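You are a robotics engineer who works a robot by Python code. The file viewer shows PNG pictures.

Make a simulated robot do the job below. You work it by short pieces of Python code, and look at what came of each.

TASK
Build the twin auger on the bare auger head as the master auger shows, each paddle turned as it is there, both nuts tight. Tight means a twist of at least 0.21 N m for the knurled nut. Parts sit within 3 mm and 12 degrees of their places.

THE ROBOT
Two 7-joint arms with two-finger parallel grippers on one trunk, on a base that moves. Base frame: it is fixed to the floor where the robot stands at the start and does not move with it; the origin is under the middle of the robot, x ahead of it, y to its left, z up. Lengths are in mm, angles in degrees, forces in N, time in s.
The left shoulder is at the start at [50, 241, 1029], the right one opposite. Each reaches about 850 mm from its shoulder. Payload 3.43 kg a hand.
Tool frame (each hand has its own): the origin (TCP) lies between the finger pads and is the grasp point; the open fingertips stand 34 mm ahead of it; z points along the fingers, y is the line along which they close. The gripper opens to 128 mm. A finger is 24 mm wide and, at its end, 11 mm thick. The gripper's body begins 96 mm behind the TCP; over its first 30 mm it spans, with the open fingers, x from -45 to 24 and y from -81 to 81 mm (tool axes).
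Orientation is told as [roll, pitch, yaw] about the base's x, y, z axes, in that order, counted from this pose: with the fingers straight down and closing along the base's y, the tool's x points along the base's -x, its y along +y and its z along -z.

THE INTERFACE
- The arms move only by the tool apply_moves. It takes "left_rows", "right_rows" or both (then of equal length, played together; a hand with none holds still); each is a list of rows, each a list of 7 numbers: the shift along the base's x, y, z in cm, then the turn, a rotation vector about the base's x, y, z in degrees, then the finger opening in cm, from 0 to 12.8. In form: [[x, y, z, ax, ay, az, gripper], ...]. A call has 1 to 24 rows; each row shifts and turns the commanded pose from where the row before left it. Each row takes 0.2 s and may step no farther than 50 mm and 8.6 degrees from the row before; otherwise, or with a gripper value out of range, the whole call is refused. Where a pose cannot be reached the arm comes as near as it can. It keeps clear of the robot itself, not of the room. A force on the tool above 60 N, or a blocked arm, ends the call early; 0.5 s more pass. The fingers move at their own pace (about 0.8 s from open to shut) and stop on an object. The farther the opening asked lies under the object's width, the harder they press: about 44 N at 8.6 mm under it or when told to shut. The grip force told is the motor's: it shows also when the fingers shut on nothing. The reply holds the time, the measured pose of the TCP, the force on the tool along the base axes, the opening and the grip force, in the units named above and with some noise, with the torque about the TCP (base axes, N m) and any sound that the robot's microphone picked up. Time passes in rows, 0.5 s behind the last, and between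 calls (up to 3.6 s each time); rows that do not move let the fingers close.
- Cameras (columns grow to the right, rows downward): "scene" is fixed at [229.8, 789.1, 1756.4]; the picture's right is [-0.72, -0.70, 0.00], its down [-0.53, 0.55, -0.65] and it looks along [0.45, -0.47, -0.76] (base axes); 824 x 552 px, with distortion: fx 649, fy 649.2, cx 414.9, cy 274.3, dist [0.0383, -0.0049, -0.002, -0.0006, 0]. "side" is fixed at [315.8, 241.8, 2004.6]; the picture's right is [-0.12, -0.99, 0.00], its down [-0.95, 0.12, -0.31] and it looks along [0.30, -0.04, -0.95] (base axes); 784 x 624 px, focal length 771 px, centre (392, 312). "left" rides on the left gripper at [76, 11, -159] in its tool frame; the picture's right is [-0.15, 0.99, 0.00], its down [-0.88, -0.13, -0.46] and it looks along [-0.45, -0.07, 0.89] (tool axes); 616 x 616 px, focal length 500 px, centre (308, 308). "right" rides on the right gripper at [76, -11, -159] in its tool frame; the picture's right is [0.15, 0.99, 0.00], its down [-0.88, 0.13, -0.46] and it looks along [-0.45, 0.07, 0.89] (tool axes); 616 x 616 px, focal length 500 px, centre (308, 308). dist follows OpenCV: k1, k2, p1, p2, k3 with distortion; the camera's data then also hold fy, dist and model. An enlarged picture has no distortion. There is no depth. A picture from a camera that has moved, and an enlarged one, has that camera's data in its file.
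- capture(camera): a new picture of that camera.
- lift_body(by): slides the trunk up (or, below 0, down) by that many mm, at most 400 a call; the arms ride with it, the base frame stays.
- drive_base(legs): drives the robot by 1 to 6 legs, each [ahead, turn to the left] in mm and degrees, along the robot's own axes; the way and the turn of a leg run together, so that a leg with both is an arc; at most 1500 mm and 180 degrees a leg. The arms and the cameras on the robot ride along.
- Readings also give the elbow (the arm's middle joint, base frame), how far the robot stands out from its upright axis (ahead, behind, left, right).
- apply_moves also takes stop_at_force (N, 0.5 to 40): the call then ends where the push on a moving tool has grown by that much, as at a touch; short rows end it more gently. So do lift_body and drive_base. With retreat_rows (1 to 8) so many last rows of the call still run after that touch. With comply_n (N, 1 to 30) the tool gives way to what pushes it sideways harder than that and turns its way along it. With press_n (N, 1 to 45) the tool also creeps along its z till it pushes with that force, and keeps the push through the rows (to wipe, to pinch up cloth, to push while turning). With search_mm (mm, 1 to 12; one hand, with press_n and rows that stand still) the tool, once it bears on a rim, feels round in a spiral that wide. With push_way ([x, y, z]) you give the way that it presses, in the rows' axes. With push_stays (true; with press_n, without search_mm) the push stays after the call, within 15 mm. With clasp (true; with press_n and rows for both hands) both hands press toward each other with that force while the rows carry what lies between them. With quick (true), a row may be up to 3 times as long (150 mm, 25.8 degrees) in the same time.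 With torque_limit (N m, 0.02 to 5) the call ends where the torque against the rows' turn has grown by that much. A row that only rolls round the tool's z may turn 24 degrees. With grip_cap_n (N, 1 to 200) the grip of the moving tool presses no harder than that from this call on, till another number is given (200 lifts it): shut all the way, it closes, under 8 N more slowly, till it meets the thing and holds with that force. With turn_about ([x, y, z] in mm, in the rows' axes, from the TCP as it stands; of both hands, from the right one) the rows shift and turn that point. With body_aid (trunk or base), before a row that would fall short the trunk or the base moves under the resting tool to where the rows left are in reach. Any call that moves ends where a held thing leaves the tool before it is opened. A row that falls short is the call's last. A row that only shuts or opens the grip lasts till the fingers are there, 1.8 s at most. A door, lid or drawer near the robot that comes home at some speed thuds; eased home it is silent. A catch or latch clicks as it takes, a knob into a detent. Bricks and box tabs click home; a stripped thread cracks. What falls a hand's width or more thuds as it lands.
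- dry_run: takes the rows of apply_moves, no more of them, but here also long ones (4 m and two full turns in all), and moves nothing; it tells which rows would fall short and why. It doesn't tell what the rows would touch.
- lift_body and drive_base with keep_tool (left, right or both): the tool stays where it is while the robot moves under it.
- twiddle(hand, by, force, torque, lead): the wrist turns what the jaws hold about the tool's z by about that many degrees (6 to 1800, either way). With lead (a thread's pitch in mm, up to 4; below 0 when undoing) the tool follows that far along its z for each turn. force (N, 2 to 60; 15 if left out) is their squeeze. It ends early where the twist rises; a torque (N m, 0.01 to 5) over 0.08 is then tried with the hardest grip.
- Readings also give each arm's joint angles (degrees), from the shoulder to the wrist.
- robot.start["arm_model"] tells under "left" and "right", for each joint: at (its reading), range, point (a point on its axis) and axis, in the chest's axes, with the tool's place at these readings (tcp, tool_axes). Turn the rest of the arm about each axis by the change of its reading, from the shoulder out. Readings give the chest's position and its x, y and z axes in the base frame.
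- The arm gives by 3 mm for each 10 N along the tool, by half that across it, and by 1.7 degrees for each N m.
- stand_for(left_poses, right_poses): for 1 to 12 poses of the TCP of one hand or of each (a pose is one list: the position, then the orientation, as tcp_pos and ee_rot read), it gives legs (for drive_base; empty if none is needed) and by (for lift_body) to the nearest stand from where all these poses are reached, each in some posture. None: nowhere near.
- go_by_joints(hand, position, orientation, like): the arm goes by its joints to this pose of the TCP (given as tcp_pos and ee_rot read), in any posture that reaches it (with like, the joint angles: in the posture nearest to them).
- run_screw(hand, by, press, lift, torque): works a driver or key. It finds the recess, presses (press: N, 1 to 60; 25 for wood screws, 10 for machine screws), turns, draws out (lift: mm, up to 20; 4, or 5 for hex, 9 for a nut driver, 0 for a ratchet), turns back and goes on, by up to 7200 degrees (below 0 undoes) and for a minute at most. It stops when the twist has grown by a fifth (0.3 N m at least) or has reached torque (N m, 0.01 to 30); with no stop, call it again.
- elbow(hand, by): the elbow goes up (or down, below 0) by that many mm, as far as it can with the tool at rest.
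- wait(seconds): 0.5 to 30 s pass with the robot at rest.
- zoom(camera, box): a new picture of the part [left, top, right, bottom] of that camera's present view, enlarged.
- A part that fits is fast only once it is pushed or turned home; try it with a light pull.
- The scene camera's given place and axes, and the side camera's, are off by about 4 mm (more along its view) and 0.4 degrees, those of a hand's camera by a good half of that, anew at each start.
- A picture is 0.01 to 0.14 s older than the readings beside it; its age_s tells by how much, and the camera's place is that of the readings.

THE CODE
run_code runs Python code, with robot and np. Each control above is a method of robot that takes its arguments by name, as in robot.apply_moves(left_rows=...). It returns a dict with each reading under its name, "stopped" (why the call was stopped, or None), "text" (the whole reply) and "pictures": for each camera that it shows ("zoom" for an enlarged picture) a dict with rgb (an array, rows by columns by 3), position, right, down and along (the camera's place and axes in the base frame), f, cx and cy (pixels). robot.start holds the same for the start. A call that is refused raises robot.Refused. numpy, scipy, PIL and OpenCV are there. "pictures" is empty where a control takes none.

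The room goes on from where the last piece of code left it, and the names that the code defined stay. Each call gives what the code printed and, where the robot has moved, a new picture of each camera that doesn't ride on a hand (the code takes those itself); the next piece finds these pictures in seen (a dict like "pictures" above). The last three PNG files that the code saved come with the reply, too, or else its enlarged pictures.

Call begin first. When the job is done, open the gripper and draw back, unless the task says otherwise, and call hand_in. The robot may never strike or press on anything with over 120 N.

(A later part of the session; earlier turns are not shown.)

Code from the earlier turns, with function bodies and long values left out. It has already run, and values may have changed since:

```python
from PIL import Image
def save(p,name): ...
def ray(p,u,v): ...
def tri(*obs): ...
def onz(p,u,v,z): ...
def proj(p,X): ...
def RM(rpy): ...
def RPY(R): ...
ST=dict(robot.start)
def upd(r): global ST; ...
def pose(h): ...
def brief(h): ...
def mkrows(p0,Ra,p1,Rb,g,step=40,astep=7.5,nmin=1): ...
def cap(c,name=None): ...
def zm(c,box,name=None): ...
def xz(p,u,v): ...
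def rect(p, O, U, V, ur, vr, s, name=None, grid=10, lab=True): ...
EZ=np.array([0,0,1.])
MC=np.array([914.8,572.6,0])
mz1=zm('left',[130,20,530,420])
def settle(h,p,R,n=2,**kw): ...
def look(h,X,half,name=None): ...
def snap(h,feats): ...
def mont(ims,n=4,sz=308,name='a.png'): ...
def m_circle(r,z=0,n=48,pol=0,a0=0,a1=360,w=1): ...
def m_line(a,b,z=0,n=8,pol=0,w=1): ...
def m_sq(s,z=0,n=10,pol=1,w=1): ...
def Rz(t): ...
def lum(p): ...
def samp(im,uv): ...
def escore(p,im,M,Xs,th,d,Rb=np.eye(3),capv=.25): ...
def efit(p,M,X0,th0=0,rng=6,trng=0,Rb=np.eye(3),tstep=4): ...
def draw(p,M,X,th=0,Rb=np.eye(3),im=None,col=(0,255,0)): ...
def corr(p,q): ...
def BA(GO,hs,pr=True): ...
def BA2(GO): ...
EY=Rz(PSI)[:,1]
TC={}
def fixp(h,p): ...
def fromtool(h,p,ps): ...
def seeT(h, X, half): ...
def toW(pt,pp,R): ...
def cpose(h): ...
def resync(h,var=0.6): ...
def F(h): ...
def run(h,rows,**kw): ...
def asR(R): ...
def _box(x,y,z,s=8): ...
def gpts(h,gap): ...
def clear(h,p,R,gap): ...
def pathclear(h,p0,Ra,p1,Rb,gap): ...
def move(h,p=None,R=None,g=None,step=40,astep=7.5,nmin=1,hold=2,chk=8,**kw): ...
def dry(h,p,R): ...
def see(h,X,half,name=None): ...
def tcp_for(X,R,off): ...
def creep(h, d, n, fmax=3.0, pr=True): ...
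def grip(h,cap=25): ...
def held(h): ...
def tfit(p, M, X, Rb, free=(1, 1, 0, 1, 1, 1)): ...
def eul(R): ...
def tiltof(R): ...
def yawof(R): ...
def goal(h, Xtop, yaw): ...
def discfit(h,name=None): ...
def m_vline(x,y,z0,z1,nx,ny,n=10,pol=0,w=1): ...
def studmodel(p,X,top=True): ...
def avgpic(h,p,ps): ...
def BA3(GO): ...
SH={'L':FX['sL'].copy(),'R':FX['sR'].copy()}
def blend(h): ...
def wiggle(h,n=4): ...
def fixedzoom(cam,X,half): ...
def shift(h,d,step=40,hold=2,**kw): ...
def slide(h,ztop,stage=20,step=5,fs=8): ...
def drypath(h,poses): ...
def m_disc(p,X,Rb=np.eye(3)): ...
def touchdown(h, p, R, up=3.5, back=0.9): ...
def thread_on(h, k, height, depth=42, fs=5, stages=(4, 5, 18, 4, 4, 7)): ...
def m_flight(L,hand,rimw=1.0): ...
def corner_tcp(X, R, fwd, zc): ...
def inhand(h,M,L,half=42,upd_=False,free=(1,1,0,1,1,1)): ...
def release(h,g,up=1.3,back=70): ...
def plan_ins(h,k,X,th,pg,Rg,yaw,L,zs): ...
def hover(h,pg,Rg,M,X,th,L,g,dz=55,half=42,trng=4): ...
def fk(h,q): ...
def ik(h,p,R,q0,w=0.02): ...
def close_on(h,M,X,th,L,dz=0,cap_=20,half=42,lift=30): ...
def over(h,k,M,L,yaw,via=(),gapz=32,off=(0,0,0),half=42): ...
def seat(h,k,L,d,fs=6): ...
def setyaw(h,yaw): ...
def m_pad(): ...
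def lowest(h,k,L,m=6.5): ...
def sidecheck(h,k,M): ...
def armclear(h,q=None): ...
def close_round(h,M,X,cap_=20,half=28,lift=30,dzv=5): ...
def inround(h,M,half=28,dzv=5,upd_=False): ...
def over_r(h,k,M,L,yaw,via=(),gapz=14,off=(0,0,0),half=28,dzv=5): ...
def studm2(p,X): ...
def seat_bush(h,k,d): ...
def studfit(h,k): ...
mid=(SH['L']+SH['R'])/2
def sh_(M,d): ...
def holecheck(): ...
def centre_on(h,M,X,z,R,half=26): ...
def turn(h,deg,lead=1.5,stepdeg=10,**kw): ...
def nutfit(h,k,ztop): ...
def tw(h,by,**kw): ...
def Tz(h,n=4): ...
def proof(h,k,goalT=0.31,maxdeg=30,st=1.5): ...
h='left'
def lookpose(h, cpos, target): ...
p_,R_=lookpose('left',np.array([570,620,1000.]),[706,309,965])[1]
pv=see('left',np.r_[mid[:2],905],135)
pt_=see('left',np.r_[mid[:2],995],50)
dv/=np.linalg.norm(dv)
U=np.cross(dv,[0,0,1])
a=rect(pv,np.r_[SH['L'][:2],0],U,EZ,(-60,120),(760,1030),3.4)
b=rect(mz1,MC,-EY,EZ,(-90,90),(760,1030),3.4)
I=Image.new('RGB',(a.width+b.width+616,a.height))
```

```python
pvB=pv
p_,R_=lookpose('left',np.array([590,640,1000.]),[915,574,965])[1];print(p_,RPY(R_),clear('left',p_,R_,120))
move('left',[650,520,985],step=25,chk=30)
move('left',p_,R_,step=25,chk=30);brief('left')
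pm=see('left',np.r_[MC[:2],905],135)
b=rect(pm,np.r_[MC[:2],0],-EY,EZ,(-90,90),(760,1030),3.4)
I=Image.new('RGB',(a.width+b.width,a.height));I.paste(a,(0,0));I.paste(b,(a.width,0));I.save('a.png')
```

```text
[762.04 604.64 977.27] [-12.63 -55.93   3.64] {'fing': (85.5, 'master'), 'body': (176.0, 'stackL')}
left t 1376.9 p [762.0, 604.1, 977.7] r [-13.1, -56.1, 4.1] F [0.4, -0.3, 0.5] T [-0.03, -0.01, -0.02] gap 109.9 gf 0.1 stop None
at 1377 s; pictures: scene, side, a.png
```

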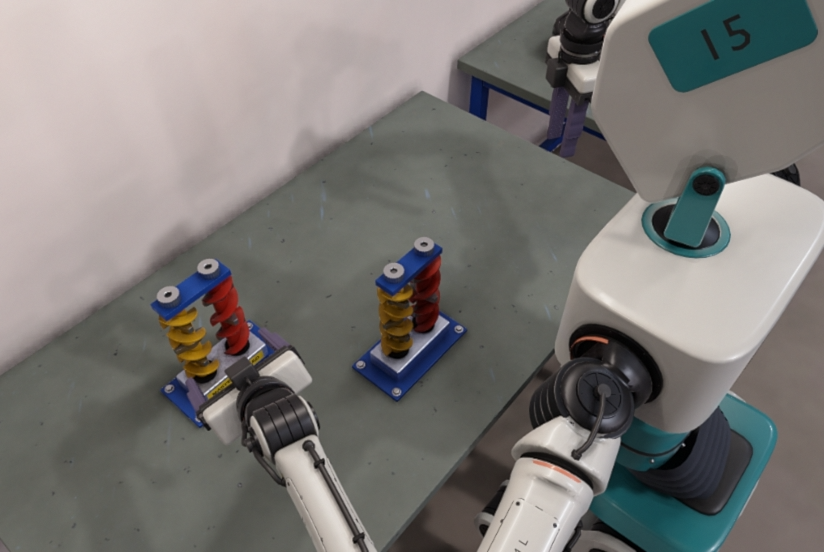

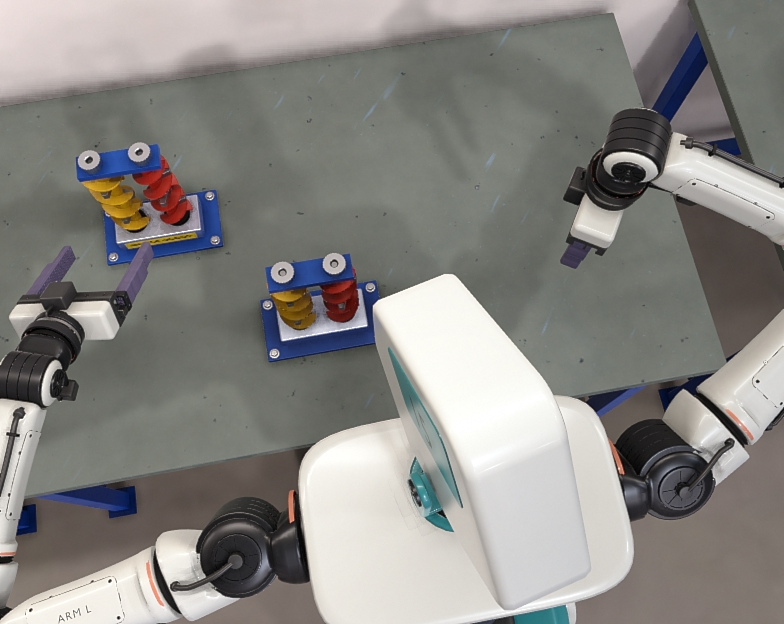

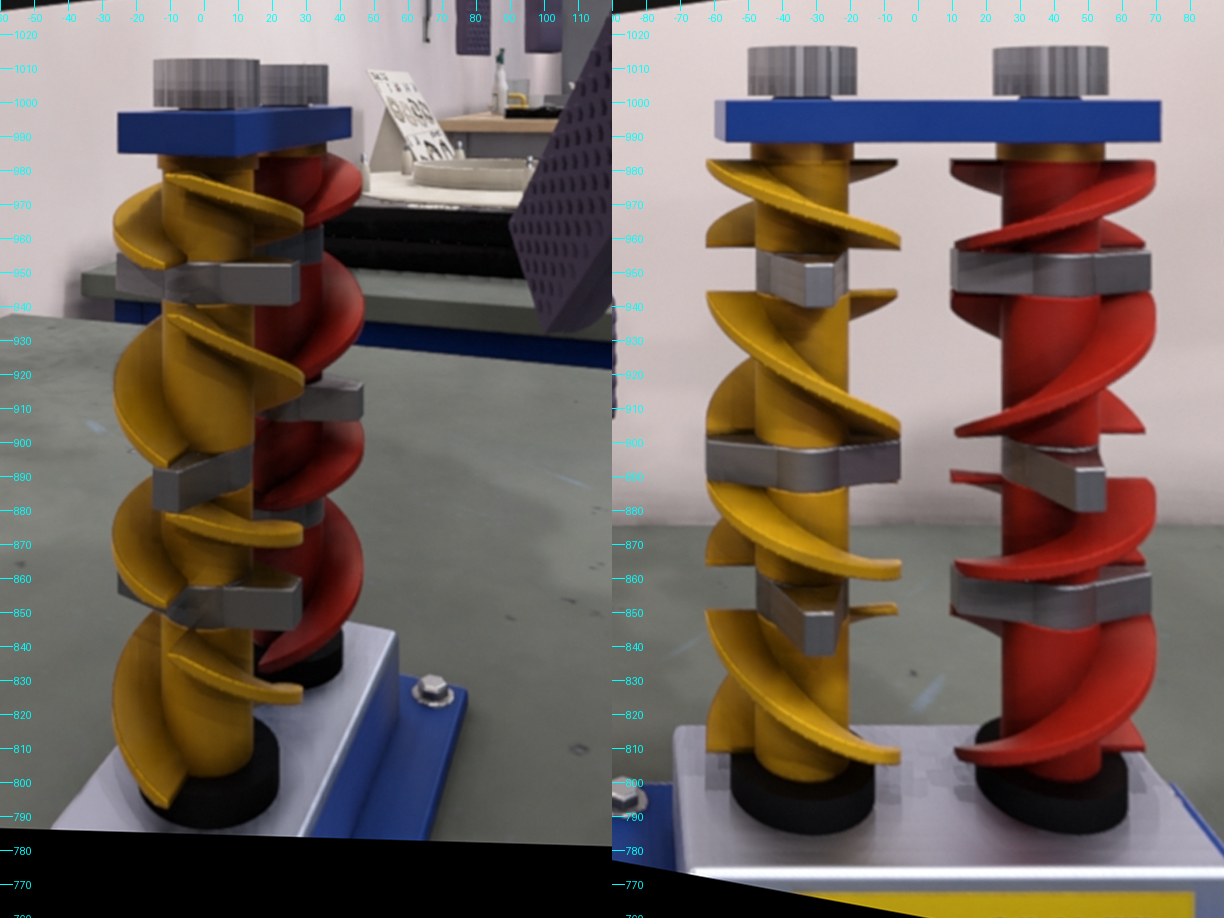

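```python
move('left',[650,590,1060],RM([0,-25,0]),g=8,step=30,chk=30);brief('left')
move('right',[650,-90,1060],RM([0,0,30]),g=8,step=30,chk=30);brief('right')
upd(robot.wait(seconds=2))
z1=fixedzoom('scene',np.r_[(mid[:2]+MC[:2])/2,890],210);z2=fixedzoom('side',np.r_[(mid[:2]+MC[:2])/2,890],210)
I=Image.new('RGB',(z1['rgb'].shape[1]+z2['rgb'].shape[1],max(z1['rgb'].shape[0],z2['rgb'].shape[0])));I.paste(Image.fromarray(z1['rgb']),(0,0));I.paste(Image.fromarray(z2['rgb']),(z1['rgb'].shape[1],0));I.save('a.png')
```

```text
left t 1378.3 p [649.2, 590.7, 1059.2] r [0.3, -25.1, -0.1] F [-0.7, -0.6, -0.1] T [-0.02, -0.02, 0.0] gap 79.8 gf 0.1 stop None
right t 1379.9 p [650.2, -88.0, 1059.9] r [0.3, 0.0, 29.8] F [-0.2, 0.2, -0.2] T [0.02, -0.02, 0.02] gap 80.5 gf 0.0 stop None
at 1382 s; pictures: scene, side, a.png
```

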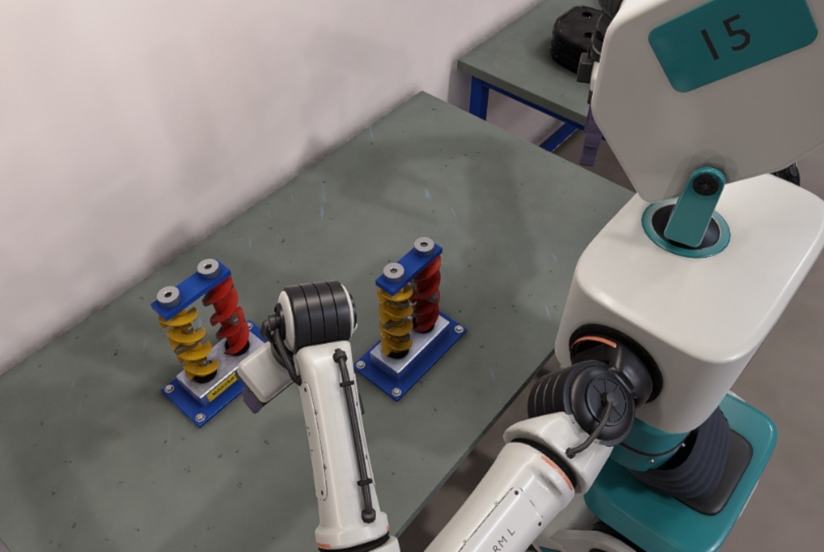

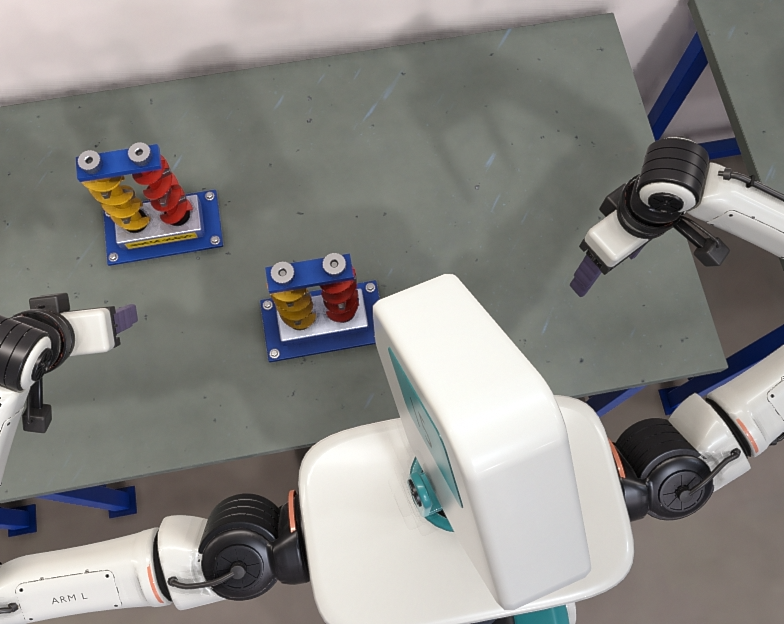

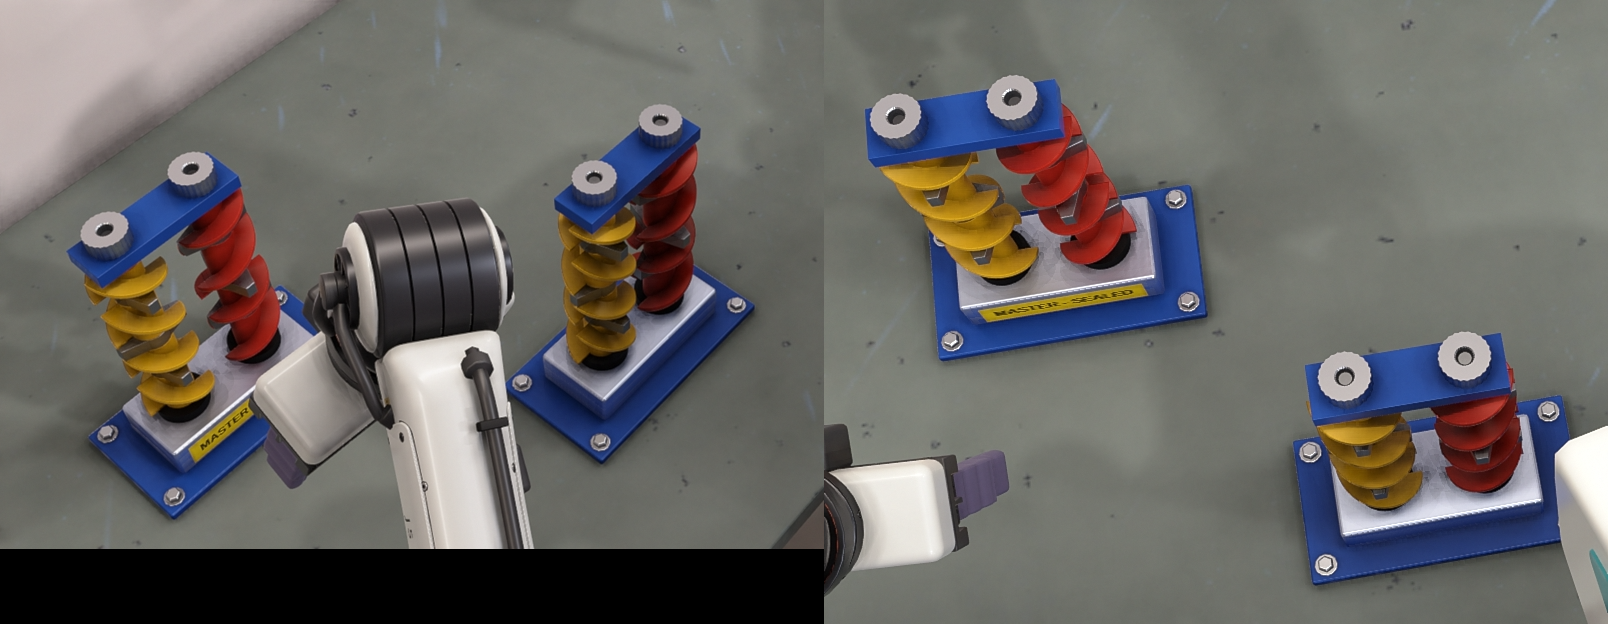

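Request:
hand_in()

```text
Handed in.
```

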